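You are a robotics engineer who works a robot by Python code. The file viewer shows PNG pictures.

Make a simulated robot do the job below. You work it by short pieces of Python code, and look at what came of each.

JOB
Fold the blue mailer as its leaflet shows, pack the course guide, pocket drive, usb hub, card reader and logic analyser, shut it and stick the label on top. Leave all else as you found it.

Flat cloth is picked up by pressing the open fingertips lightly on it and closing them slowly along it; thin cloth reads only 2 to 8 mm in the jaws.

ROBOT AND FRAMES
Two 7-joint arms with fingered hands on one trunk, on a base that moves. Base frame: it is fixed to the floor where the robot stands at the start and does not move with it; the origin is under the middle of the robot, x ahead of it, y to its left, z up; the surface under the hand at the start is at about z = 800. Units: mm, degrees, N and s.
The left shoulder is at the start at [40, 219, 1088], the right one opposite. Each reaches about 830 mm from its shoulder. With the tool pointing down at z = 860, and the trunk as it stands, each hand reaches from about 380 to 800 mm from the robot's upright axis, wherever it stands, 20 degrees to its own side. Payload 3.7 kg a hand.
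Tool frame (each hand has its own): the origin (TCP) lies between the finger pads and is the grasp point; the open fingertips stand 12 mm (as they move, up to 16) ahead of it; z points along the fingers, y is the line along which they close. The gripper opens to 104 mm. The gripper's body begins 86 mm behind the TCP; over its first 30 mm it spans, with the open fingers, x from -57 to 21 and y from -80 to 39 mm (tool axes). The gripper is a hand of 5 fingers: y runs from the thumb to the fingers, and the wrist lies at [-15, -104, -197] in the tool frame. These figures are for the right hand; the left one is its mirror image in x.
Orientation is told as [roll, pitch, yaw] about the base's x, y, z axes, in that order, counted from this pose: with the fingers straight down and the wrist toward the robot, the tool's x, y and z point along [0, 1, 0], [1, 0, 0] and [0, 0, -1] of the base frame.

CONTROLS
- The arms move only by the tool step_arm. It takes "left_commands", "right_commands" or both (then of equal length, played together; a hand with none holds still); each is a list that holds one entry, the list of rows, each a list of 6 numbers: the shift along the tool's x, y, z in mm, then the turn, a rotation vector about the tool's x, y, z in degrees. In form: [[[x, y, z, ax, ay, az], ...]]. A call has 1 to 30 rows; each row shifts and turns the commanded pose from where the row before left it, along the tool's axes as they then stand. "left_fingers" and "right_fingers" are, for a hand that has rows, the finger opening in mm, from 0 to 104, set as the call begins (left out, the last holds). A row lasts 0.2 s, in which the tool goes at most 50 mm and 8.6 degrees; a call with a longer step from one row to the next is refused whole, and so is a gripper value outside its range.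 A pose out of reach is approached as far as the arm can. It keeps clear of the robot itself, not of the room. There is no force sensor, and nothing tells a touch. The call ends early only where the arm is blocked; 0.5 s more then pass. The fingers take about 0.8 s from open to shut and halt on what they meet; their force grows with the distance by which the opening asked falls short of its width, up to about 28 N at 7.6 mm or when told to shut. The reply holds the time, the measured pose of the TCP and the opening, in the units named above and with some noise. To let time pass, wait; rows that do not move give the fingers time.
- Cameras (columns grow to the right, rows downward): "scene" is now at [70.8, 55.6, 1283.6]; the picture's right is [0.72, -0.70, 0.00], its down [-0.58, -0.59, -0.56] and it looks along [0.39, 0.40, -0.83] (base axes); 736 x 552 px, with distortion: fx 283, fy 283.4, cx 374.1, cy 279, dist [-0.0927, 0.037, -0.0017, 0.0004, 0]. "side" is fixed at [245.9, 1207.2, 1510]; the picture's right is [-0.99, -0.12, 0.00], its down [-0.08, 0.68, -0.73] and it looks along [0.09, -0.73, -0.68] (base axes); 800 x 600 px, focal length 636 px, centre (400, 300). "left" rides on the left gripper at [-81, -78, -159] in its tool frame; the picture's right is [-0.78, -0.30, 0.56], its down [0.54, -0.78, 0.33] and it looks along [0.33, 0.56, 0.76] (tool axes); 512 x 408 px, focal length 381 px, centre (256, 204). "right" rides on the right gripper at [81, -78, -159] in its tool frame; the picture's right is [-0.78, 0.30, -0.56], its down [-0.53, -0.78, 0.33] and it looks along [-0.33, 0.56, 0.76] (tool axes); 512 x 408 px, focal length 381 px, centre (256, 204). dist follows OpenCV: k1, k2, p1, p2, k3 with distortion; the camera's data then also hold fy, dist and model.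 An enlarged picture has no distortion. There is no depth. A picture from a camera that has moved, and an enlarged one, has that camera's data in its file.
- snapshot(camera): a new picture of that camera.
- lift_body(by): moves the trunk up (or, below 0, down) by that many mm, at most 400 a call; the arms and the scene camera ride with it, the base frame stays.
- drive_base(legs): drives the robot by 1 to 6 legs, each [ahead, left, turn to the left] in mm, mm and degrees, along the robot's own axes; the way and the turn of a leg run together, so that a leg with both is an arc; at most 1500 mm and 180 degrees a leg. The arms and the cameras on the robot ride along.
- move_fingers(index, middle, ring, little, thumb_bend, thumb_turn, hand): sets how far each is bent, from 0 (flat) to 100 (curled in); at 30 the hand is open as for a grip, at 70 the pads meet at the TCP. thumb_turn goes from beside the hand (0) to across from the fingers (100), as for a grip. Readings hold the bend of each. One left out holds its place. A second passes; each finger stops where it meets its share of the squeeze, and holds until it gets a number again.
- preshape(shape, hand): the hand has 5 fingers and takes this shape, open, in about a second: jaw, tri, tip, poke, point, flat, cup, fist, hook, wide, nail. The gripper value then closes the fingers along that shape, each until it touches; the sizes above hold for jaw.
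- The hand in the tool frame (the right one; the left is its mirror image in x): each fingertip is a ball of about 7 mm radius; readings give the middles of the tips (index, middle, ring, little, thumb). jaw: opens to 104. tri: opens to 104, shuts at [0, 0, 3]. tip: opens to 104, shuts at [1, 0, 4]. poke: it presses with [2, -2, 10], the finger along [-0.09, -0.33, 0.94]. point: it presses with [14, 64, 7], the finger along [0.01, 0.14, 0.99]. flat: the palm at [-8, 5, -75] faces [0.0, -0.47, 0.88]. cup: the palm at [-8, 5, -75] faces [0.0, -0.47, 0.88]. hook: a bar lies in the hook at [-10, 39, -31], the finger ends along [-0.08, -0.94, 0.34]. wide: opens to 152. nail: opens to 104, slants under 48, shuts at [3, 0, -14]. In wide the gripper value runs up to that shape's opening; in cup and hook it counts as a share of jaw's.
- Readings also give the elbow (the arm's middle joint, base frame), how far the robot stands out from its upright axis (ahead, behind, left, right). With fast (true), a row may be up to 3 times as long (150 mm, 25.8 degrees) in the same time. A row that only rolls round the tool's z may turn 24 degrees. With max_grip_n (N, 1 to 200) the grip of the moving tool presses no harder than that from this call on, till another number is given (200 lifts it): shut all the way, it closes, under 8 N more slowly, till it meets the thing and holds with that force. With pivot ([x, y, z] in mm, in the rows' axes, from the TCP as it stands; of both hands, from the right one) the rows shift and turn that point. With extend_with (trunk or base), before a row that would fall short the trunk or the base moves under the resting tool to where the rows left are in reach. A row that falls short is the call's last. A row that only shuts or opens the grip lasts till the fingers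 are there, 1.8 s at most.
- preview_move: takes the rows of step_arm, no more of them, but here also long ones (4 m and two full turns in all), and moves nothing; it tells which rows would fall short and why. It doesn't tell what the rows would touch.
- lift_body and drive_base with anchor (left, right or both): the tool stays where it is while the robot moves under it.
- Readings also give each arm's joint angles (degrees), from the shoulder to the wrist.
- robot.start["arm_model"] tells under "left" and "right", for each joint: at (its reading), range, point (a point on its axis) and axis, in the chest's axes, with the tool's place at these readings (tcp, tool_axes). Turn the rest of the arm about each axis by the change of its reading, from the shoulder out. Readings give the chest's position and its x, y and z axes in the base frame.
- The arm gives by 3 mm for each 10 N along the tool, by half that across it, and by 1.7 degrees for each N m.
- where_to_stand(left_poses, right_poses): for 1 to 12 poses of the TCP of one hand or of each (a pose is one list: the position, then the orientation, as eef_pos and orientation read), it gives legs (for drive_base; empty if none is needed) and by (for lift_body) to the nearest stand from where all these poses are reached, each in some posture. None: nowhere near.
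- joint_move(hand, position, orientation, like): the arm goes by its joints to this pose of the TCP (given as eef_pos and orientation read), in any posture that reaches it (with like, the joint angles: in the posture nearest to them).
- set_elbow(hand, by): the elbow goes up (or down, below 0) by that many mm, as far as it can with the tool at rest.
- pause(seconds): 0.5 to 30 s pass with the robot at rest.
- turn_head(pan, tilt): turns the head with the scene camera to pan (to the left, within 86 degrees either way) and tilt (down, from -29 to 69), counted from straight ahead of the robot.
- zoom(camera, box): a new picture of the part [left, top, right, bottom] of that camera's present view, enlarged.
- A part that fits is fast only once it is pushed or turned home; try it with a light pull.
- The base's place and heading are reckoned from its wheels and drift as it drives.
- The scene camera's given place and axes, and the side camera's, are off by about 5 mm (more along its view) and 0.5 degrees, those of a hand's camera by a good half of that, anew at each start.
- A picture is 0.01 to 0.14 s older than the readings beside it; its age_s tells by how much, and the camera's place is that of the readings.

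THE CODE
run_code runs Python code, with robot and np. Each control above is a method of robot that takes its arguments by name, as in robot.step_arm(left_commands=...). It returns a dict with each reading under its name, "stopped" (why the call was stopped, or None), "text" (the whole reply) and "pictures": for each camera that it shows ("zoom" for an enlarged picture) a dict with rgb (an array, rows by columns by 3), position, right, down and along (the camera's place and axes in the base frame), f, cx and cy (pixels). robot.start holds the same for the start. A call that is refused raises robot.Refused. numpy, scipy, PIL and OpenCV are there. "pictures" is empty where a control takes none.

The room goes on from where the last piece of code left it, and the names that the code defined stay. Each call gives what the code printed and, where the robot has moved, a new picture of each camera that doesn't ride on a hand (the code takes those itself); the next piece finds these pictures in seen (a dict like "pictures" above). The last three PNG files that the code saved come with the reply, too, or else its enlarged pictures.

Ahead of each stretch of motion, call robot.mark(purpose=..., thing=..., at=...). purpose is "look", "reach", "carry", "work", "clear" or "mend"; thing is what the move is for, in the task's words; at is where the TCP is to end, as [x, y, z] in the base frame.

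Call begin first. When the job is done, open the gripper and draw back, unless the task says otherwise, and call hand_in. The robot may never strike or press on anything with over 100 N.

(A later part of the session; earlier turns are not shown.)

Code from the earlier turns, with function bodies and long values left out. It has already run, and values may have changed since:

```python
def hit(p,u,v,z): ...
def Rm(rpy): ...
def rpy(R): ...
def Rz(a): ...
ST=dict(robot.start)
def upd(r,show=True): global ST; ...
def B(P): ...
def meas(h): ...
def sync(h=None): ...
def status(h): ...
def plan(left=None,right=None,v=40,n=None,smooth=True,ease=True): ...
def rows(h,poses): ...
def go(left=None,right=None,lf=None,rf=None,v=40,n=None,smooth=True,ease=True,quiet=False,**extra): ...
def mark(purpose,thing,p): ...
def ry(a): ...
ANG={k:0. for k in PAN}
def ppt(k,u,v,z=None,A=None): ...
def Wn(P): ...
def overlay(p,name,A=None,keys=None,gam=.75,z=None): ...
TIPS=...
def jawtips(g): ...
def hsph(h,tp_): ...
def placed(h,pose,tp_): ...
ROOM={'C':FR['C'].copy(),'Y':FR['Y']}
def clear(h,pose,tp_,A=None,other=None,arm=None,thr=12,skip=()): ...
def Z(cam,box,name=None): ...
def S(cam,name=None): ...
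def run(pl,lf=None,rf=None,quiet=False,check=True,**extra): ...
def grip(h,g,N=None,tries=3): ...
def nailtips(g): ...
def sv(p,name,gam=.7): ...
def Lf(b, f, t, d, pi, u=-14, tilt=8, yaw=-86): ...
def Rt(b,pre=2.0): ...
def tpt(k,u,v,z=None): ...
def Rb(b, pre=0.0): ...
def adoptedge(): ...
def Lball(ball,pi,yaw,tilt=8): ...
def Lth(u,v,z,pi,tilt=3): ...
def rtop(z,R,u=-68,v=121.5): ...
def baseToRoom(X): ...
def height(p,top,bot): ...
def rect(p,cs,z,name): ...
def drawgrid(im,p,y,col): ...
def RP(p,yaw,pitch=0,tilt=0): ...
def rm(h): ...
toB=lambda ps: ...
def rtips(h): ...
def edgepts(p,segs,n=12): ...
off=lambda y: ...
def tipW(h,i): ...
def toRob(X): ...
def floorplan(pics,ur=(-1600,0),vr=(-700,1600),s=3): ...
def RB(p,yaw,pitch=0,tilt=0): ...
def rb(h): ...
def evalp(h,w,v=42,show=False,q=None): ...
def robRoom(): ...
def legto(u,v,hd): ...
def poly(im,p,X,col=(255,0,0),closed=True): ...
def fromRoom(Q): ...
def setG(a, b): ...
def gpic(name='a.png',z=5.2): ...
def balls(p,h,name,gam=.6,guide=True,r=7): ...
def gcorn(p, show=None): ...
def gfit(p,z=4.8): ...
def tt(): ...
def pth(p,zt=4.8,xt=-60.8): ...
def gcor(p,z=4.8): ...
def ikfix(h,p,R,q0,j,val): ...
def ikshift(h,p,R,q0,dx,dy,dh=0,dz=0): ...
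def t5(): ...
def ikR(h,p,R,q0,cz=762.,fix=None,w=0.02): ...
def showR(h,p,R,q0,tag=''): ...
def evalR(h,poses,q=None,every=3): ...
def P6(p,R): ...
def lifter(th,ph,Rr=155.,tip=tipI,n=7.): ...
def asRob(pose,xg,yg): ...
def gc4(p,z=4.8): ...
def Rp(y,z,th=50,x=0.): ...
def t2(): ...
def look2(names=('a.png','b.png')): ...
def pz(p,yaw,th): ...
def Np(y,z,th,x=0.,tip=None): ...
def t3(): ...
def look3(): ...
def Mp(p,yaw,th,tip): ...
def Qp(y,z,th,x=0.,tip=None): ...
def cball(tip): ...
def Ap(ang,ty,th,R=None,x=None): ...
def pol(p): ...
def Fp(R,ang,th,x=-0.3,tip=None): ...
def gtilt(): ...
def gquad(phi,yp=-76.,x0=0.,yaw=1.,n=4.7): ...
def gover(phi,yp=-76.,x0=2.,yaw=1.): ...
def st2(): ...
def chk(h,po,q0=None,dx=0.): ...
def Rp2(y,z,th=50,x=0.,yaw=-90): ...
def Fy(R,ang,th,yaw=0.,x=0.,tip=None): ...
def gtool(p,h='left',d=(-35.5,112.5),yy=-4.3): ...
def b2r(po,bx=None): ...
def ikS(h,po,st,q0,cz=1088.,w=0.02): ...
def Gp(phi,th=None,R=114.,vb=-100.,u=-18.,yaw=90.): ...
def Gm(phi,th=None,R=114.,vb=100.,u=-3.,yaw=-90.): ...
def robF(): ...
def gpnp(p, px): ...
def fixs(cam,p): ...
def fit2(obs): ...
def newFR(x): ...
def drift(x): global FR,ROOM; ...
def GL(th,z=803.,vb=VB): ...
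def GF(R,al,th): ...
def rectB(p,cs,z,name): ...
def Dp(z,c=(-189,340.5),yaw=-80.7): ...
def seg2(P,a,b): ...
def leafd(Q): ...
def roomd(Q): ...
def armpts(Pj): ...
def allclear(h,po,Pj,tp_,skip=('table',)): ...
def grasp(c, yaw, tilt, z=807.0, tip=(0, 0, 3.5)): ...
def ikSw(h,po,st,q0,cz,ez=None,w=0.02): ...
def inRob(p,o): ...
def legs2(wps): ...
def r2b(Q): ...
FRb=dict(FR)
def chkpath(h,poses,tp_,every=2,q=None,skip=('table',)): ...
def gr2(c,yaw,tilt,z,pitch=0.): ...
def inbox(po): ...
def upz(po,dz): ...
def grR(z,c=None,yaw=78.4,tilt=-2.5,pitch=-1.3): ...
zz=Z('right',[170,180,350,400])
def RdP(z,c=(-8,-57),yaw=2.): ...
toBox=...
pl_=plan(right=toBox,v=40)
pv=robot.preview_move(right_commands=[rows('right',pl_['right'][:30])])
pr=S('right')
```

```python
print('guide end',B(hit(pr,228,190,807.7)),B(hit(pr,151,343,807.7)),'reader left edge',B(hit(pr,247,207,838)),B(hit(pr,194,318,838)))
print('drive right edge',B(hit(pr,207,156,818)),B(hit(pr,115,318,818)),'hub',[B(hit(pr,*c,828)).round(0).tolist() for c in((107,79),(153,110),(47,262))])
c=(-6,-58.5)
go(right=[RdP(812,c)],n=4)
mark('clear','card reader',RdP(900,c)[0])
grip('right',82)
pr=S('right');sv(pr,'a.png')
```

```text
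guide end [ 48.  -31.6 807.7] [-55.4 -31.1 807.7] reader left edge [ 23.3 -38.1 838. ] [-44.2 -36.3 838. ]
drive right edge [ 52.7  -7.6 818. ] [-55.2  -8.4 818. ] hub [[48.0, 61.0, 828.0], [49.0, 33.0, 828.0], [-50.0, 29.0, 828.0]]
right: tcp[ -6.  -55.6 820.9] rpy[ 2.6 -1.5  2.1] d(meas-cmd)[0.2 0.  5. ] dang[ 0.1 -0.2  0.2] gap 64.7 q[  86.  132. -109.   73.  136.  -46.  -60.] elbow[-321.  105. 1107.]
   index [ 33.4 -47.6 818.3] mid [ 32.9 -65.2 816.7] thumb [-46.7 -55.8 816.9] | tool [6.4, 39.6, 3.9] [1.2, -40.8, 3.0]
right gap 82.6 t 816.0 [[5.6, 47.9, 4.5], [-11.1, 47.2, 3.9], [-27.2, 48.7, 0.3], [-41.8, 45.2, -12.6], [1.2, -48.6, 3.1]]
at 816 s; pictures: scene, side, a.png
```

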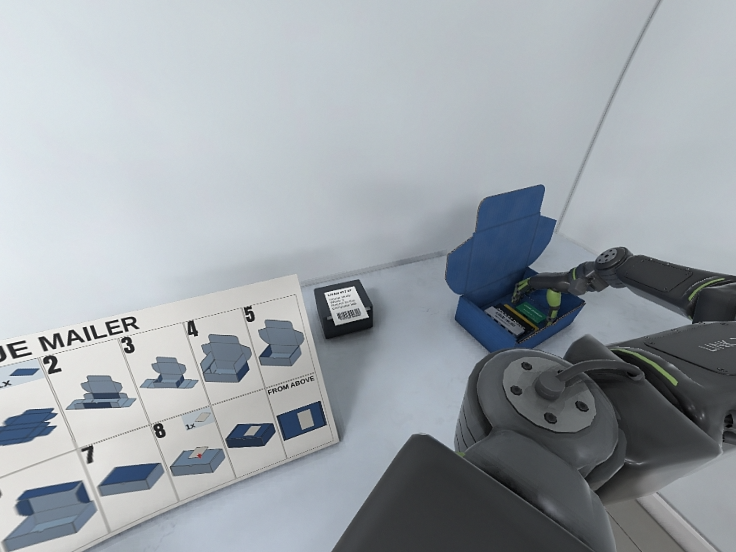

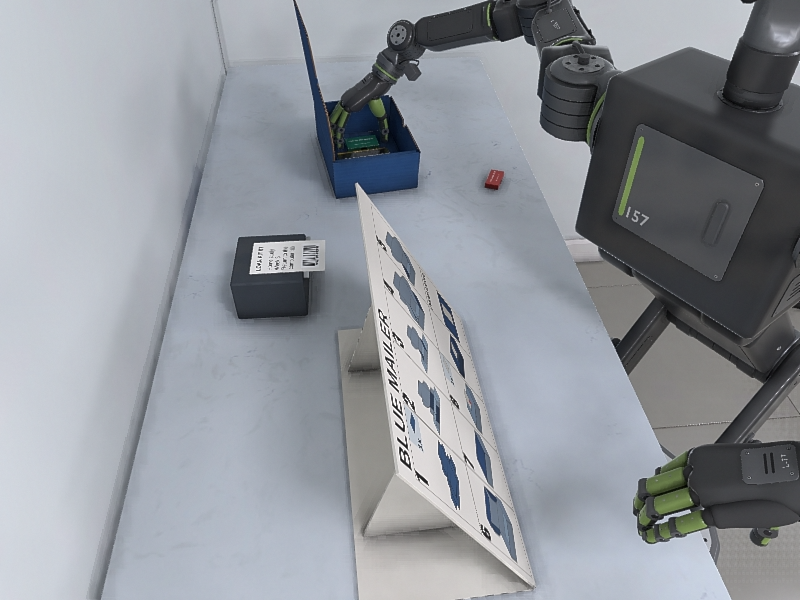

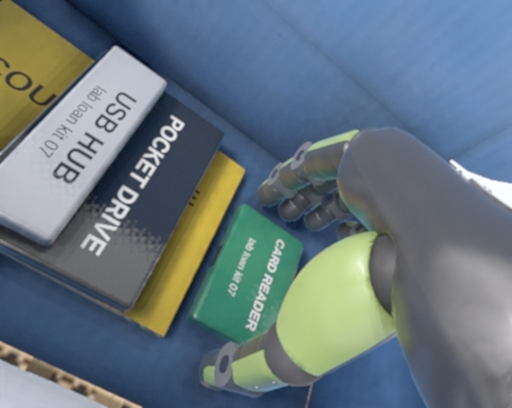

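```python
RF=robF()
Rq=[RdP(880,c),RdP(925,(-14,-40),12),(np.array([-25,90,936.]),Rm([0,0,50])),inRob((222,-400,935),[0,0,45])]
pl_=plan(right=Rq,v=44);print(len(pl_['right']));q=chkpath('right',pl_['right'],jawtips(82),2)
mark('clear','card reader',Rq[-1][0])
run(pl_)
print(ST['stands out'])
z1=Z('scene',[440,255,600,375],'b.png')
```

```text
15
0 [  36. -128.  833.] e0 [96, 135, -102, 75, 118, -55, -50] elb [-312.  -14. 1073.] {'hand-boxwalls': 9, 'hand-lid': 21, 'arm-boxwalls': 99}
2 [  33. -123.  908.] e0 [102, 135, -87, 76, 107, -73, -45] elb [-310.  -13. 1060.] {'hand-lid': 23, 'hand-boxwalls': 25, 'arm-lid': 154}
4 [ 16. -87. 932.] e0 [104, 136, -82, 80, 109, -85, -53] elb [-311.  -12. 1053.] {'hand-lid': 30, 'hand-boxwalls': 41, 'arm-lid': 156}
6 [  4. -37. 935.] e0 [102, 137, -83, 89, 114, -88, -60] elb [-320.  -11. 1058.] {'hand-lid': 31, 'hand-boxwalls': 45, 'arm-lid': 143}
8 [ -4.  26. 936.] e0 [99, 138, -84, 100, 119, -88, -64] elb [-324.  -11. 1068.] {'hand-lid': 31, 'hand-boxwalls': 43, 'arm-lid': 122}
10 [ -6. 111. 936.] e0 [98, 137, -85, 115, 120, -82, -57] elb [-320.  -12. 1072.] {'hand-lid': 27, 'hand-boxwalls': 46, 'arm-lid': 100}
12 [ -3. 195. 935.] e0 [96, 131, -86, 126, 119, -75, -48] elb [-287.  -19. 1081.] {'hand-lid': 50, 'arm-lid': 87, 'hand-disp': 90}
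14 [ -1. 237. 935.] e0 [94, 126, -85, 130, 118, -70, -43] elb [-258.  -21. 1091.] {'hand-lid': 72, 'hand-disp': 82, 'arm-lid': 86}
right: tcp[  9.4 309.3 935.5] rpy[ 0.1  0.1 67.9] d(meas-cmd)[ 1.3 -1.8  0.5] dang[-0.1  0.1 -0.1] gap 82.6 q[ 70. 128. -74. 129. 129. -57. -54.] elbow[-284.  103. 1170.]
   index [ 22.3 355.8 930.9] mid [ 37.5 348.9 931.5] thumb [ -9.9 264.8 932.5] | tool [5.6, 47.9, 4.5] [1.2, -48.6, 3.1]
[407.0, 380.0, 601.0, 549.0]
at 820 s; pictures: scene, side, b.png
```

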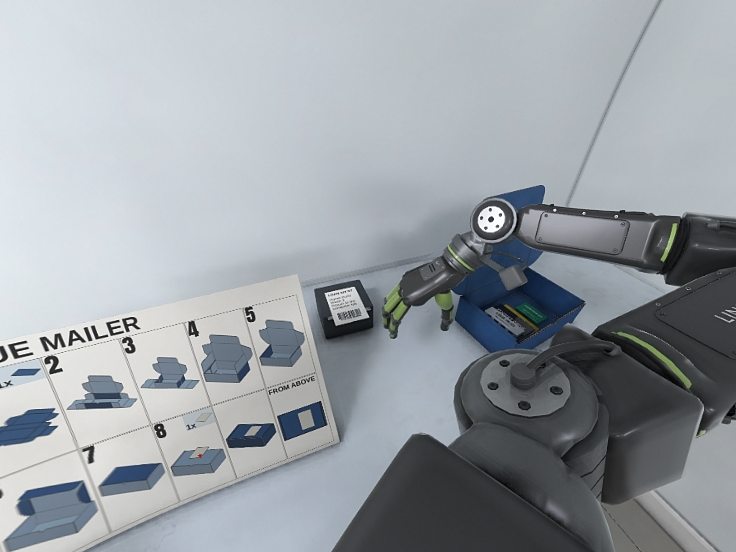

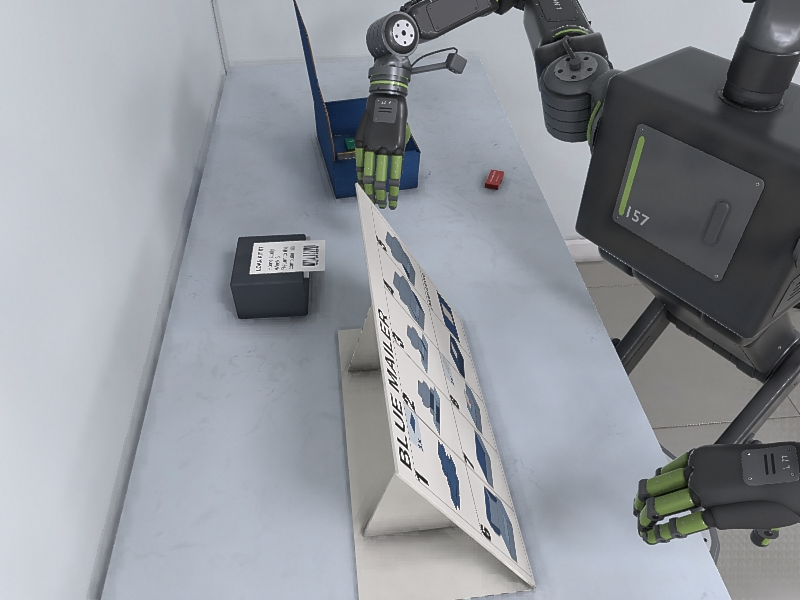

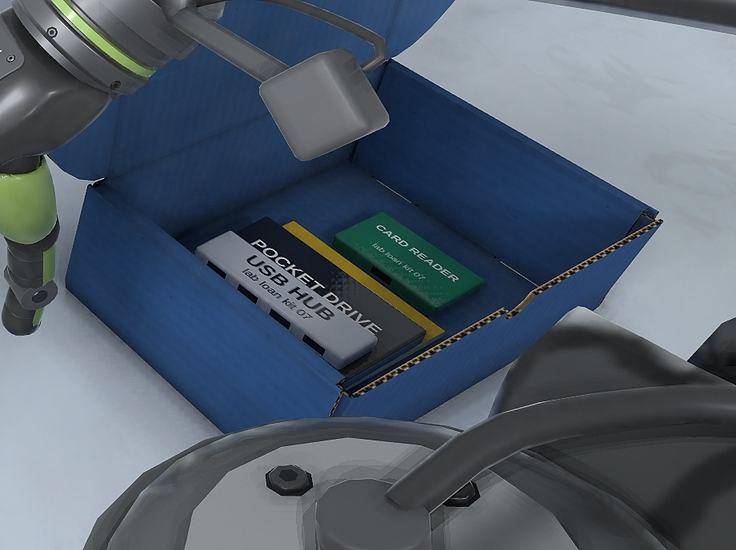

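```python
a=Z('scene',[0,420,175,551],'a.png');b=Z('scene',[165,385,335,512],'b.png');c_=Z('scene',[130,295,320,437],'c.png')
S_,N=hsph('right',nailtips(46));print([(n,np.round(s).tolist()) for n,s in zip(N,S_)])
print(TIPS.keys(),TIPS.get('tip'))
```

```text
[(np.str_('flange'), [-15.0, -58.0, -138.0, 34.0]), (np.str_('flange'), [-15.0, -72.0, -155.0, 37.0]), (np.str_('wrist'), [-15.0, -104.0, -197.0, 53.0]), (np.str_('cam'), [86.0, -88.0, -171.0, 25.0]), (np.str_('bracket'), [45.0, -85.0, -165.0, 14.0]), (np.str_('palm'), [5.0, 22.0, -85.0, 16.0]), (np.str_('palm'), [5.0, 2.0, -91.0, 16.0]), (np.str_('palm'), [5.0, -18.0, -104.0, 16.0]), (np.str_('palm'), [5.0, -38.0, -116.0, 16.0]), (np.str_('palm'), [-18.0, 22.0, -85.0, 16.0]), (np.str_('palm'), [-18.0, 2.0, -91.0, 16.0]), (np.str_('palm'), [-18.0, -18.0, -104.0, 16.0]), (np.str_('palm'), [-18.0, -38.0, -116.0, 16.0]), (np.str_('palm'), [-41.0, 22.0, -85.0, 16.0]), (np.str_('palm'), [-41.0, 2.0, -91.0, 16.0]), (np.str_('palm'), [-41.0, -18.0, -104.0, 16.0]), (np.str_('palm'), [-41.0, -38.0, -116.0, 16.0]), (np.str_('index'), [10.0, 31.0, -69.0, 10.0]), (np.str_('index'), [9.0, 34.0, -60.0, 9.0]), (np.str_('index'), [8.0, 37.0, -52.0, 9.0]), (np.str_('index'), [6.0, 40.0, -43.0, 9.0]), (np.str_('index'), [5.0, 43.0, -35.0, 8.0]), (np.str_('index'), [4.0, 41.0, -26.0, 8.0]), (np.str_('index'), [3.0, 40.0, -18.0, 8.0]), (np.str_('index'), [2.0, 38.0, -9.0, 8.0]), (np.str_('index'), [1.0, 35.0, -2.0, 7.0]), (np.str_('indextip'), [0.0, 31.0, 4.0, 7.0]), (np.str_('middle'), [-9.0, 31.0, -70.0, 10.0]), (np.str_('middle'), [-9.0, 31.0, -61.0, 9.0]), (np.str_('middle'), [-9.0, 32.0, -51.0, 9.0]), (np.str_('middle'), [-9.0, 33.0, -42.0, 9.0]), (np.str_('middle'), [-9.0, 34.0, -32.0, 8.0]), (np.str_('middle'), [-9.0, 24.0, -32.0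, 8.0]), (np.str_('middle'), [-9.0, 14.0, -32.0, 8.0]), (np.str_('middle'), [-9.0, 5.0, -32.0, 8.0]), (np.str_('middle'), [-9.0, 1.0, -39.0, 7.0]), (np.str_('middletip'), [-9.0, -3.0, -46.0, 7.0]), (np.str_('ring'), [-28.0, 27.0, -69.0, 10.0]), (np.str_('ring'), [-28.0, 26.0, -60.0, 9.0]), (np.str_('ring'), [-27.0, 25.0, -51.0, 9.0]), (np.str_('ring'), [-27.0, 24.0, -42.0, 9.0]), (np.str_('ring'), [-27.0, 23.0, -33.0, 8.0]), (np.str_('ring'), [-27.0, 15.0, -35.0, 8.0]), (np.str_('ring'), [-27.0, 6.0, -37.0, 8.0]), (np.str_('ring'), [-26.0, -3.0, -39.0, 8.0]), (np.str_('ring'), [-26.0, -5.0, -46.0, 7.0]), (np.str_('ringtip'), [-26.0, -7.0, -54.0, 7.0]), (np.str_('little'), [-45.0, 21.0, -72.0, 10.0]), (np.str_('little'), [-44.0, 20.0, -65.0, 9.0]), (np.str_('little'), [-43.0, 19.0, -57.0, 9.0]), (np.str_('little'), [-42.0, 18.0, -50.0, 9.0]), (np.str_('little'), [-41.0, 17.0, -42.0, 8.0]), (np.str_('little'), [-41.0, 10.0, -44.0, 8.0]), (np.str_('little'), [-40.0, 3.0, -45.0, 8.0]), (np.str_('little'), [-39.0, -4.0, -47.0, 8.0]), (np.str_('little'), [-38.0, -6.0, -54.0, 7.0]), (np.str_('littletip'), [-37.0, -8.0, -61.0, 7.0]), (np.str_('thumb'), [2.0, -23.0, -76.0, 18.0]), (np.str_('thumb'), [2.0, -28.0, -68.0, 17.0]), (np.str_('thumb'), [1.0, -32.0, -60.0, 15.0]), (np.str_('thumb'), [1.0, -37.0, -53.0, 14.0]), (np.str_('thumb'), [1.0, -42.0, -45.0, 13.0]), (np.str_('thumb'), [1.0, -42.0, -37.0, 10.0]), (np.str_('thumb'), [1.0, -42.0, -29.0, 10.0]), (np.str_('thumb'), [1.0, -43.0, -21.0, 9.0]), (np.str_('thumb'), [1.0, -43.0, -13.0, 9.0]), (np.str_('thumb'), [0.0, -39.0, -7.0, 8.0]), (np.str_('thumb'), [0.0, -35.0, -1.0, 8.0]), (np.str_('thumbtip'), [0.0, -31.0, 4.0, 7.0])]
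dict_keys(['nail', 'nail56', 'thumb', 'jaw', 'point', 'thumb56', 't56io']) None
at 820 s; pictures: a.png, b.png, c.png
```

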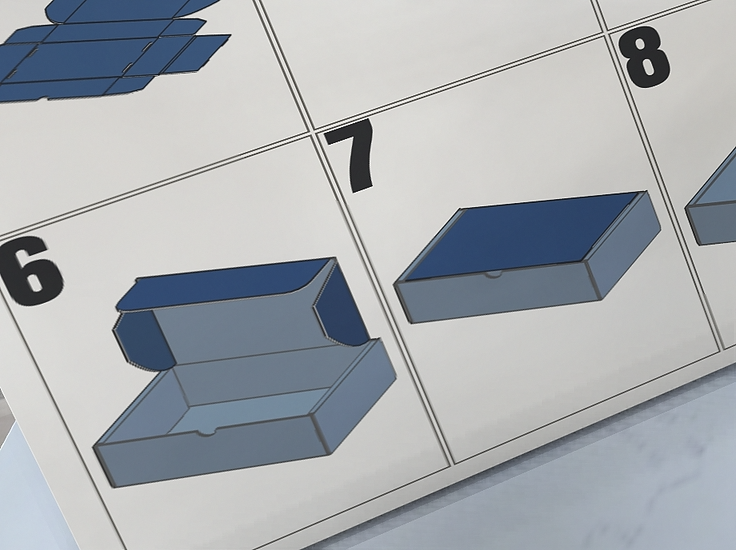

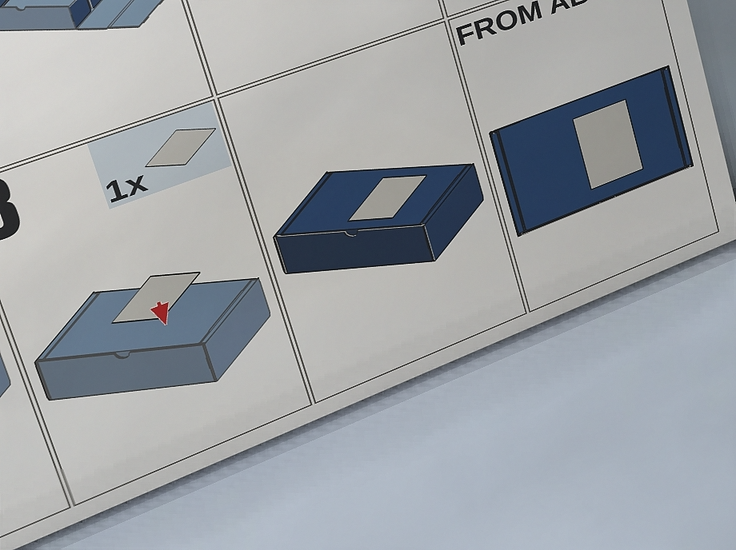

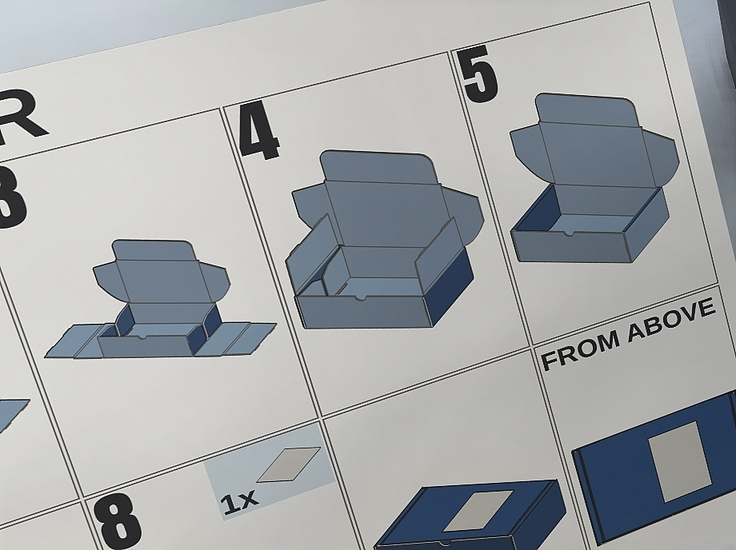

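```python
def AA(**k): A=dict(ANG);A.update(k);return A
def LPt(A,s,f,v): return ppt('lid',158.7+s,v,801.5+f,A)
def WPt(A,sd,s,w,n): return ppt('w'+sd,158.7+s,(114.5+w)*(1 if sd=='L' else -1),801.5+n,A)
def TPt(A,t,v,n): return ppt('tuck',316.5+t,v,801.5+n,A)
def Ldir(A,s,f,v): return LPt(A,s,f,v)-LPt(A,0,0,0)
def tiptips(g): a=g/2+7.3;return [[0.5,a,4.],[-9,-3,-46],[-26,-7,-54],[-37,-8,-61],[0,-a,3.]]
def two(T,I,zp,g):
    # thumb ball at T, closing axis toward I, fingers along zp as far as can be
    y=(I-T)/np.linalg.norm(I-T);z=zp-y*(zp@y);z/=np.linalg.norm(z);R=np.c_[np.cross(y,z),y,z]
    return T-R@[0,-(g/2+7.3),3.],R
def P2(sd,lam,a,Iloc,g,st=108.,wt=58.,inw=0.,fw=0.,tk=55.):
    A=AA(lid=lam,tuck=tk,**{'w'+sd:a});sg=1 if sd=='L' else -1
    T=WPt(A,sd,st,wt,-8.5)
    I=WPt(A,sd,Iloc[1],Iloc[2],8.5) if Iloc[0]=='w' else LPt(A,Iloc[0],Iloc[1],sg*(114.5+Iloc[2]))
    zp=Ldir(A,-1,np.tan(np.radians(fw)),-sg*np.tan(np.radians(inw)))
    return two(T,I,zp,g),A,np.linalg.norm(I-T)-14.6
lam0=-5
seq=[(lam0,0,('w',138,10),44,{}),(lam0,25,('w',138,10),44,{}),(lam0,45,('w',138,11),44,dict(inw=15)),(lam0,48,(160,15,12),50,dict(inw=25)),
     (lam0,60,(155,-6,13),58,dict(inw=30)),(lam0,75,(145,-12,2),58,dict(inw=35)),(lam0,96,(135,-9,-12),58,dict(inw=35)),(20,96,(135,-9,-12),58,dict(inw=40,fw=12)),(46,94,(135,-9,-12),58,dict(inw=45,fw=30))]
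PS={}
for sd,h in(('R','right'),('L','left')):
    PS[h]=[]
    for lam,a,Il,g,kw in seq:
        po,A,gn=P2(sd,lam,a,Il,g,**kw);PS[h].append(po)
        if h=='right': print(lam,a,'g need %.0f'%gn,np.round(po[0]),rpy(po[1]).round(0),'wrist',np.round(po[0]+po[1]@[-15,-104,-197]),clear(h,po,tiptips(g),A,thr=6))
```

```text
-5 0 g need 45 [  93. -150. 1004.] [  6. -32. 107.] wrist [ 181. -324. 1113.] {'wR:thumbtip': 0, 'wR:index': 1, 'wR:thumb': 1, 'wR:indextip': 1, 'lid:indextip': 6}
-5 25 g need 45 [  78. -147. 1005.] [  6. -30.  82.] wrist [  86. -337. 1122.] {'wR:thumbtip': 0, 'wR:index': 1, 'wR:thumb': 1, 'wR:indextip': 1, 'lid:indextip': 5, 'tuck:index': 5, 'lid:index': 6}
-5 45 g need 44 [  68. -140. 1006.] [ 12. -29.  62.] wrist [  32. -327. 1123.] {'wR:thumbtip': 0, 'tuck:index': 1, 'wR:index': 1, 'wR:indextip': 1, 'wR:thumb': 2, 'lid:index': 5, 'lid:indextip': 6}
-5 48 g need 51 [  67. -146. 1016.] [ 23. -49.  51.] wrist [   9. -358. 1052.] {'wR:thumbtip': 0, 'wR:thumb': 2}
-5 60 g need 59 [  72. -141. 1013.] [ 32. -35.  23.] wrist [ -45. -318. 1084.] {'wR:thumbtip': 0, 'wR:thumb': 1, 'wR:indextip': 5}
-5 75 g need 64 [  69. -130. 1008.] [ 36. -23.  17.] wrist [ -41. -297. 1106.] {'lid:indextip': -1, 'wR:indextip': 0, 'wR:thumbtip': 0, 'lid:index': 1, 'wR:index': 1, 'wR:thumb': 3}
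-5 96 g need 60 [  67. -112. 1004.] [ 36. -16.  12.] wrist [ -47. -266. 1120.] {'lid:indextip': -1, 'lid:index': 0, 'wR:thumbtip': 0, 'tuck:index': 2, 'wR:index': 2, 'wR:thumb': 4}
20 96 g need 60 [  15. -112.  986.] [ 38. -41.  15.] wrist [-119. -285. 1029.] {'lid:indextip': -1, 'wR:thumbtip': 0, 'lid:index': 1, 'wR:index': 3, 'tuck:index': 4, 'wR:thumb': 4}
46 94 g need 60 [ -24. -113.  946.] [ 31. -64.  31.] wrist [-131. -308.  922.] {'lid:indextip': -1, 'wR:thumbtip': 0, 'lid:index': 1, 'wR:index': 4, 'wR:thumb': 5}
at 820 s; pictures: none, as the robot has not moved
```

```python
def P1(a,hp,g=0.,t=45.,lam=-5.,v=0.,pinch=True):
    A=AA(lid=lam,tuck=a);R=Rm([0,-hp,0])
    if pinch: return (TPt(A,t,v+3,0)-R@[0,0,3.8],R),A
    return (TPt(A,t,v+3,-8.5)-R@[0,g/2+7.3,4.2],R),A
def P3(lam,a,g,t=40.,si=115.,v=0.):
    A=AA(lid=lam,tuck=a,wL=90,wR=90);T=TPt(A,t,v+3,-8.5);I=LPt(A,si,-8.5,v+3)
    return two(T,I,Ldir(A,-1,1,0),g),A,np.linalg.norm(I-T)-14.6
S1=[P1(0,5),P1(25,40),P1(58,75),P1(80,65,60,pinch=False),P1(105,52,60,pinch=False)]
for po,A in S1: print(np.round(po[0]),rpy(po[1]).round(0),'wrist',np.round(po[0]+po[1]@[-15,-104,-197]),clear('right',po,jawtips(60 if A['tuck']>60 else 3),A,thr=6))
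S3=[P3(46,55,66),P3(50,80,58),P3(58,104,50),P3(72,104,50)]
for po,A,gn in S3: print(round(gn),np.round(po[0]),rpy(po[1]).round(0),'wrist',np.round(po[0]+po[1]@[-15,-104,-197]),clear('right',po,jawtips(gn),A,thr=6))
ANr=(np.array([-222,36,811.]),Rm([0,0,-114.5]));ANp=b2r((np.array([-8,-58,824.]),Rm([0,0,-20])))
def palmup(p,yaw,down):
    R=Rz(yaw)@ry(down)@np.c_[[0,-1,0],[0,0,-1],[1,0,0]];return np.array(p,float)-R@[0,0,3.5],R
print(ry(10)@[1,0,0],np.linalg.det(palmup((0,0,0),0,0)[1]))
LBp=palmup((128,327,876),10,5);LBq=b2r(palmup((-42,0,908),10,20))
for st,cz in(((-440,-45,12),1100),((-470,-45,12),1100),((-420,-45,6),1100),((-440,-45,12),1000)):
    print(st,cz)
    for nm,h,poses,qs in(('P1','right',[b2r(p) for p,A in S1],[90,40,-80,80,100,-70,10]),('P2R','right',[b2r(p) for p in PS['right']][::2],[80,60,-80,70,110,-50,-60]),('P2L','left',[b2r(p) for p in PS['left']][::2],[80,60,-80,70,110,-50,-60]),
                        ('P3','right',[b2r(p[0]) for p in S3],[60,40,-60,80,90,-50,10]),('an','left',[ANr,ANp],[70,100,-90,125,110,-50,-50]),('lab','left',[LBp,LBq],[40,30,-40,90,0,-20,60])):
        q=np.array(qs,float);out=[]
        for po in poses:
            q,e,m,Pj=ikSw(h,po,st,q,cz);out.append(f"e{e:.0f} m{m:.0f} v{Pj[3][1]:.0f} z{Pj[3][2]:.0f}")
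        print('  ',nm,' | '.join(out),np.round(q).astype(int).tolist())
```

```text
[  99.    3. 1085.] [ 0. -5.  0.] wrist [ -21.  -12. 1272.] {'tuck:littletip': -3, 'tuck:little': 0, 'tuck:middletip': 0, 'tuck:indextip': 0, 'tuck:thumbtip': 0, 'tuck:ringtip': 1, 'tuck:index': 4, 'tuck:middle': 5, 'tuck:ring': 5, 'tuck:thumb': 6}
[  78.    3. 1081.] [  0. -40.   0.] wrist [-128.  -12. 1165.] {'tuck:littletip': -6, 'tuck:little': -4, 'tuck:middletip': 0, 'tuck:indextip': 0, 'tuck:ringtip': 0, 'tuck:thumbtip': 0, 'tuck:index': 2, 'tuck:middle': 3, 'tuck:ring': 3, 'tuck:thumb': 6}
[  56.    3. 1064.] [  0. -75.   0.] wrist [-161.  -12. 1015.] {'tuck:littletip': -7, 'tuck:little': -5, 'tuck:ringtip': -1, 'tuck:middletip': 0, 'tuck:indextip': 0, 'tuck:thumbtip': 0, 'tuck:index': 2, 'tuck:middle': 3, 'tuck:ring': 3, 'tuck:thumb': 6}
[  35.    3. 1024.] [  0. -65.   0.] wrist [-188.  -12. 1013.] {'tuck:middletip': 0, 'tuck:indextip': 0, 'tuck:littletip': 2, 'tuck:ringtip': 2, 'tuck:index': 4, 'tuck:little': 5, 'tuck:middle': 5}
[  24.    3. 1010.] [  0. -52.   0.] wrist [-196.  -12. 1049.] {'tuck:middletip': 0, 'tuck:indextip': 0, 'tuck:ringtip': 4}
67 [-33.   3. 980.] [ 0. 18.  0.] wrist [ -73.  -12. 1200.] {'lid:middletip': -1, 'lid:indextip': -1, 'tuck:thumbtip': 0, 'lid:ringtip': 3}
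60 [-39.   3. 964.] [-0.  2.  0.] wrist [-137.  -12. 1163.] {'lid:indextip': -2, 'lid:middletip': -1, 'tuck:thumbtip': 0, 'lid:ringtip': 2, 'lid:index': 6}
50 [-43.   3. 940.] [  0. -18.   0.] wrist [-202.  -12. 1096.] {'lid:middletip': -1, 'lid:indextip': -1, 'tuck:thumbtip': 0, 'lid:ringtip': 3, 'tuck:thumb': 6}
50 [-54.   3. 908.] [  0. -32.   0.] wrist [-246.  -12. 1021.] {'lid:middletip': -1, 'lid:indextip': -1, 'tuck:thumbtip': 0, 'lid:ringtip': 3, 'F:thumb': 6, 'F:thumbtip': 6, 'tuck:thumb': 6}
[ 1.   0.  -0.2] 1.0
(-440, -45, 12) 1100
   P1 e0 m31 v-359 z1206 | e0 m17 v-394 z1156 | e0 m12 v-393 z1050 | e0 m8 v-396 z1010 | e0 m4 v-391 z1000 [66, 40, -79, 140, -16, -100, 79]
   P2R e13 m1 v-350 z1113 | e0 m18 v-503 z1091 | e0 m31 v-538 z1053 | e0 m36 v-523 z1046 | e0 m33 v-554 z1033 [-1, 80, -27, 111, 33, 42, 47]
   P2L e8 m6 v227 z1108 | e0 m53 v374 z1001 | e0 m37 v398 z962 | e0 m37 v383 z999 | e0 m28 v410 z907 [32, 45, -55, 116, 34, 9, 31]
   P3 e0 m28 v-384 z1189 | e0 m16 v-395 z1189 | e0 m2 v-382 z1161 | e14 m1 v-359 z1039 [78, 35, -102, 143, 4, -113, 102]
   an e0 m15 v405 z999 | e0 m18 v190 z1030 [77, -5, -91, 86, 42, -76, 72]
   lab e0 m8 v161 z836 | e144 m1 v45 z812 [-3, -22, -42, 128, -29, -92, 171]
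(-470, -45, 12) 1100
   P1 e0 m30 v-346 z1188 | e0 m23 v-394 z1139 | e0 m18 v-398 z1042 | e0 m13 v-402 z998 | e0 m9 v-395 z986 [62, 41, -72, 135, -16, -93, 76]
   P2R e32 m1 v-332 z1113 | e0 m20 v-483 z1086 | e0 m33 v-523 z1042 | e0 m43 v-510 z1046 | e0 m19 v-473 z876 [-4, 45, 7, 105, 145, -44, -75]
   P2L e28 m6 v227 z1109 | e0 m51 v363 z1019 | e0 m45 v388 z971 | e0 m45 v373 z1009 | e0 m34 v402 z908 [36, 42, -56, 110, 25, 10, 42]
   P3 e0 m27 v-379 z1177 | e0 m21 v-396 z1177 | e0 m7 v-395 z1145 | e0 m2 v-395 z1016 [71, 42, -92, 142, 0, -105, 93]
   an e0 m21 v399 z1014 | e0 m16 v181 z1028 [76, -7, -89, 79, 43, -73, 67]
   lab e0 m8 v163 z849 | e147 m1 v53 z814 [4, -22, -37, 123, -24, -92, 171]
(-420, -45, 6) 1100
   P1 e0 m32 v-360 z1214 | e0 m19 v-395 z1175 | e0 m14 v-392 z1055 | e0 m9 v-396 z1004 | e0 m5 v-387 z975 [63, 32, -77, 139, -19, -99, 74]
   P2R e13 m1 v-350 z1113 | e0 m20 v-507 z1087 | e0 m36 v-541 z1044 | e0 m36 v-526 z1041 | e0 m33 v-436 z836 [-3, 33, 9, 111, 128, -51, -62]
   P2L e0 m16 v303 z1050 | e0 m46 v386 z978 | e0 m27 v401 z939 | e0 m27 v389 z977 | e0 m20 v414 z899 [16, 50, -41, 124, 34, 7, 27]
   P3 e0 m27 v-384 z1184 | e0 m17 v-394 z1200 | e0 m3 v-375 z1188 | e8 m1 v-368 z1027 [76, 29, -101, 143, 2, -113, 99]
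   an e0 m7 v414 z1003 | e0 m25 v198 z1041 [79, 2, -94, 96, 42, -79, 81]
   lab e0 m11 v147 z822 | e139 m1 v43 z812 [-3, -22, -41, 133, -35, -100, 171]
(-440, -45, 12) 1000
   P1 e0 m24 v-334 z1150 | e0 m25 v-392 z1120 | e0 m10 v-394 z1026 | e0 m5 v-389 z979 | e0 m4 v-387 z1009 [91, 40, -79, 140, 9, -104, 83]
   P2R e23 m1 v-360 z1059 | e0 m19 v-493 z1031 | e0 m36 v-535 z992 | e0 m40 v-516 z994 | e0 m21 v-508 z817 [-7, 54, 17, 119, 143, -35, -57]
   P2L e15 m6 v227 z1059 | e0 m48 v365 z956 | e0 m39 v394 z912 | e0 m42 v382 z969 | e0 m19 v410 z819 [38, 43, -44, 125, 53, -8, 21]
   P3 e0 m13 v-368 z1104 | e0 m23 v-395 z1136 | e0 m6 v-396 z1137 | e23 m1 v-340 z1157 [125, 29, -113, 143, 47, -97, 121]
   an e0 m12 v408 z969 | e0 m18 v192 z1034 [96, -5, -92, 88, 61, -75, 75]
   lab e0 m9 v167 z779 | e161 m1 v66 z733 [19, -22, -46, 130, -33, -114, 171]
at 820 s; pictures: none, as the robot has not moved
```

```python
seq=[(lam0,0,('w',138,10),44,dict(fw=-10)),(lam0,25,('w',138,10),44,dict(fw=-5)),(lam0,45,('w',138,11),44,dict(inw=15)),(lam0,48,(160,15,12),50,dict(inw=25)),
     (lam0,60,(155,-6,13),58,dict(inw=30)),(lam0,75,(145,-12,2),58,dict(inw=35)),(lam0,96,(135,-9,-12),58,dict(inw=35)),(20,96,(135,-9,-12),58,dict(inw=35,fw=12)),(46,94,(130,-9,-12),58,dict(inw=35,fw=30))]
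for sd,h in(('R','right'),('L','left')):
    PS[h]=[]
    for lam,a,Il,g,kw in seq:
        po,A,gn=P2(sd,lam,a,Il,g,**kw);PS[h].append(po)
        if h=='right' and (a==0 or lam>0): print(lam,a,'g need %.0f'%gn,'wrist',np.round(po[0]+po[1]@[-15,-104,-197]),clear(h,po,tiptips(g),A,thr=4))
for st,cz in(((-440,-45,11),1100),((-450,-45,10),1100),((-430,-45,8),1100),((-440,-45,11),1180)):
    print(st,cz)
    for nm,h,poses,qs in(('P1','left',[b2r(p) for p,A in S1],[90,10,-80,80,100,-70,10]),('P2R','right',[b2r(p) for p in PS['right']][::2],[80,60,-80,70,110,-50,-60]),('P2L','left',[b2r(p) for p in PS['left']][::2],[80,60,-80,70,110,-50,-60]),
                        ('P3','left',[b2r(p[0]) for p in S3],[90,10,-80,80,90,-50,10]),('an','left',[ANr,ANp],[70,100,-90,125,110,-50,-50])):
        q=np.array(qs,float);out=[]
        for po in poses:
            q,e,m,Pj=ikSw(h,po,st,q,cz);out.append(f"e{e:.0f} m{m:.0f} v{Pj[3][1]:.0f} z{Pj[3][2]:.0f}")
        print('  ',nm,' | '.join(out),np.round(q).astype(int).tolist())
```

```text
-5 0 g need 45 wrist [ 144. -337. 1116.] {'wR:thumb': 0, 'wR:thumbtip': 0, 'wR:indextip': 1, 'wR:index': 2}
20 96 g need 60 wrist [-128. -275. 1037.] {'lid:indextip': -1, 'lid:index': 0, 'wR:thumbtip': 0, 'tuck:index': 3, 'wR:index': 3}
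46 94 g need 58 wrist [-158. -290.  939.] {'lid:indextip': 0, 'wR:thumbtip': 0, 'lid:index': 2}
(-440, -45, 11) 1100
   P1 e0 m18 v185 z1224 | e0 m22 v206 z1239 | e0 m4 v134 z1217 | e0 m3 v174 z1157 | e0 m7 v198 z1132 [96, -3, -105, 110, 8, -108, 108]
   P2R e0 m4 v-377 z1071 | e0 m41 v-474 z1010 | e0 m42 v-510 z977 | e0 m36 v-506 z1003 | e0 m25 v-433 z837 [-10, 33, 18, 119, 116, -42, -54]
   P2L e0 m23 v304 z1052 | e0 m56 v381 z1007 | e0 m36 v404 z968 | e0 m36 v387 z1003 | e0 m20 v385 z871 [21, 40, -43, 124, 1, -8, 54]
   P3 e0 m23 v209 z1213 | e0 m23 v212 z1216 | e0 m19 v192 z1197 | e0 m7 v169 z1131 [97, -9, -110, 116, 29, -108, 123]
   an e0 m14 v407 z1005 | e0 m19 v191 z1031 [77, -4, -91, 87, 42, -76, 73]
(-450, -45, 10) 1100
   P1 e0 m18 v181 z1217 | e0 m23 v207 z1230 | e0 m5 v156 z1193 | e0 m5 v178 z1150 | e0 m8 v202 z1121 [94, -2, -103, 109, 5, -107, 105]
   P2R e0 m1 v-344 z1099 | e0 m41 v-473 z1024 | e0 m45 v-512 z991 | e0 m40 v-502 z1005 | e0 m27 v-443 z843 [-7, 35, 14, 117, 118, -40, -56]
   P2L e0 m22 v295 z1057 | e0 m56 v379 z1011 | e0 m38 v401 z968 | e0 m38 v384 z1002 | e0 m21 v384 z873 [22, 40, -43, 123, 1, -8, 55]
   P3 e0 m23 v207 z1210 | e0 m24 v212 z1213 | e0 m20 v194 z1193 | e0 m8 v171 z1131 [97, -7, -110, 115, 29, -107, 122]
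   an e0 m16 v406 z1008 | e0 m19 v190 z1031 [77, -4, -91, 86, 42, -76, 72]
(-430, -45, 8) 1100
   P1 e0 m23 v197 z1229 | e0 m24 v213 z1226 | e0 m1 v133 z1220 | e0 m1 v146 z1196 | e0 m3 v186 z1156 [101, -2, -108, 114, 13, -112, 114]
   P2R e0 m4 v-378 z1070 | e0 m39 v-472 z1004 | e0 m42 v-505 z965 | e0 m36 v-505 z998 | e0 m25 v-461 z855 [-10, 39, 11, 119, 122, -36, -59]
   P2L e0 m27 v328 z1038 | e0 m51 v394 z1005 | e0 m31 v416 z971 | e0 m31 v398 z1005 | e0 m16 v393 z876 [16, 43, -40, 128, -12, -9, 67]
   P3 e0 m26 v215 z1220 | e0 m26 v213 z1225 | e0 m21 v185 z1209 | e0 m5 v153 z1150 [100, -8, -112, 119, 34, -110, 129]
   an e0 m10 v411 z1007 | e0 m22 v196 z1033 [78, -1, -92, 92, 42, -79, 77]
(-440, -45, 11) 1180
   P1 e0 m20 v198 z1260 | e0 m20 v198 z1272 | e0 m1 v133 z1220 | e0 m3 v173 z1158 | e0 m8 v202 z1118 [80, -2, -107, 105, -10, -107, 104]
   P2R e0 m6 v-371 z1115 | e0 m39 v-482 z1073 | e0 m45 v-509 z1037 | e0 m37 v-505 z1053 | e0 m35 v-546 z1080 [4, 74, -41, 109, 42, 38, 27]
   P2L e0 m26 v302 z1098 | e0 m57 v384 z1058 | e0 m39 v397 z1012 | e0 m38 v378 z1029 | e0 m31 v365 z930 [14, 37, -45, 113, 26, 5, 21]
   P3 e0 m23 v213 z1233 | e0 m22 v213 z1224 | e0 m19 v194 z1185 | e0 m5 v189 z1083 [73, -5, -110, 110, 5, -110, 111]
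   an e0 m22 v399 z1042 | e0 m18 v183 z1030 [61, -5, -87, 81, 27, -74, 67]
at 820 s; pictures: none, as the robot has not moved
```

```python
def drivechk(L,n=5):
    (c0,h0)=robRoom();hd=ST['robot x, y, heading'][2];worst={}
    for l in L:
        for s in np.linspace(0,1,n+1)[1:]:
            th=np.radians(l[2]*s)+1e-9;M=np.array([[np.sin(th),-(1-np.cos(th))],[1-np.cos(th),np.sin(th)]])/th;c=c0+(Rz(h0)@np.r_[M@(np.array(l[:2])*s),0])[:2];Rr=Rz(h0+l[2]*s)
            worst['umax']=max(worst.get('umax',-1e9),c[0])
            for h in('left','right'):
                p,R=meas(h);P_,r_,N_=placed(h,(Rr@toRob(p)[0]+np.r_[c,0],Rr@Rz(-hd)@R),jawtips(90));e=Rr@toRob(np.array(ST[h+'_elbow']))[0]+np.r_[c,0]
                P_=np.vstack([P_,e]);r_=np.r_[r_,68];D=roomd(P_);D['rwall']=P_[:,1]+657
                for k in D: worst[h+'-'+k]=min(worst.get(h+'-'+k,1e9),(D[k]-r_).min())
        c0,h0=c,h0+l[2]
    print({k:round(v) for k,v in worst.items() if v<90})
L=legs2([(-430,-44,12)]);print(L);drivechk(L,10)
```

```text
[[-218.84501812449673, -464.43343842679957, -19.100209019937424]]
{'umax': -389, 'left-leaflet': 73, 'right-lid': 31, 'right-boxwalls': 42, 'right-rwall': 52}
at 820 s; pictures: none, as the robot has not moved
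```

```python
L=legs2([(-425,210,21),(-432,-44,12)]);drivechk(L)
mark('reach','logic analyser',r2b([-222,36,811]))
r=upd(robot.drive_base(legs=L));sync();print(robRoom())
r=upd(robot.lift_body(by=60));sync();print(ST['chest position'],ST['stands out'])
r=upd(robot.turn_head(pan=-10,tilt=50))
p=S('scene');overlay(p,'a.png')
```

```text
{'umax': -399, 'left-leaflet': 89, 'right-lid': 44, 'right-boxwalls': 42, 'right-rwall': 52}
(array([-439.5,  -35.3]), np.float64(11.200209019937423))
[3.1, -37.3, 1162.8] [407.0, 345.0, 601.0, 548.0]
at 827 s; pictures: scene, side, a.png
```

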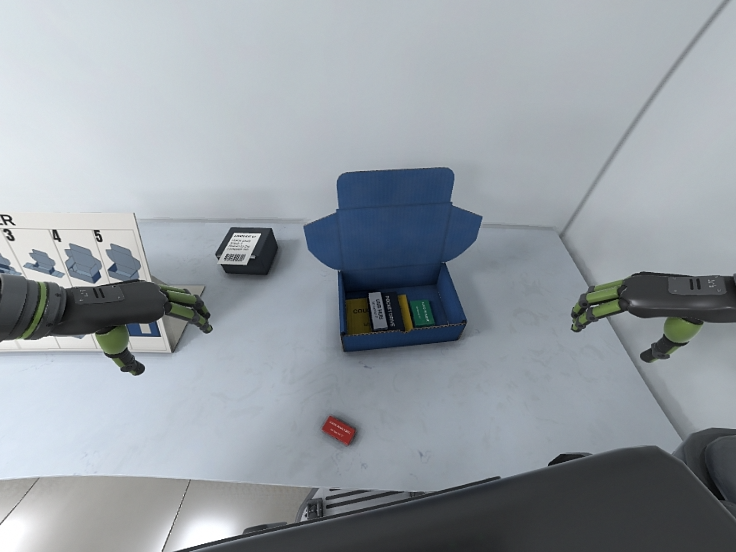

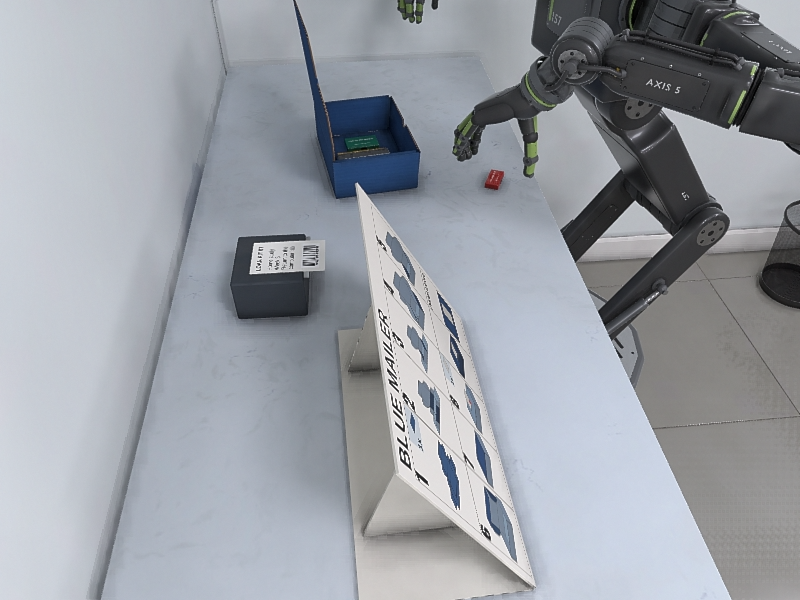

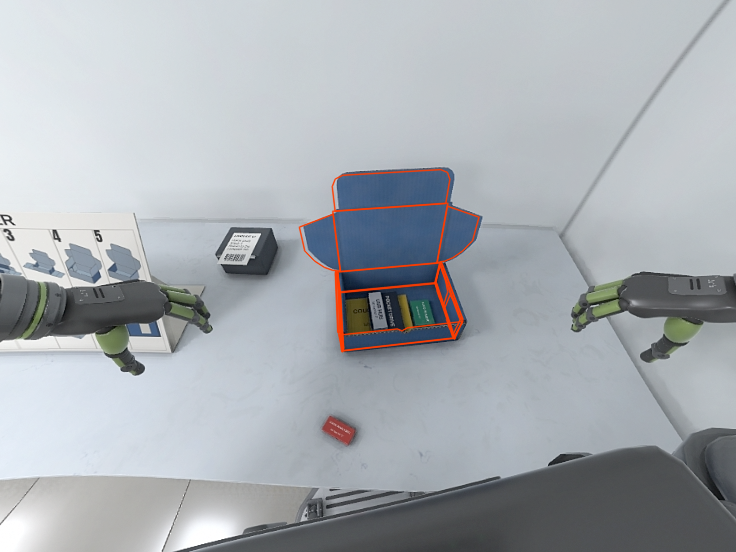

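```python
z1=Z('scene',[325,245,485,365],'a.png');z2=Z('scene',[205,220,290,284],'b.png');z3=Z('scene',[305,403,375,456],'c.png')
```

```text
at 827 s; pictures: a.png, b.png, c.png
```

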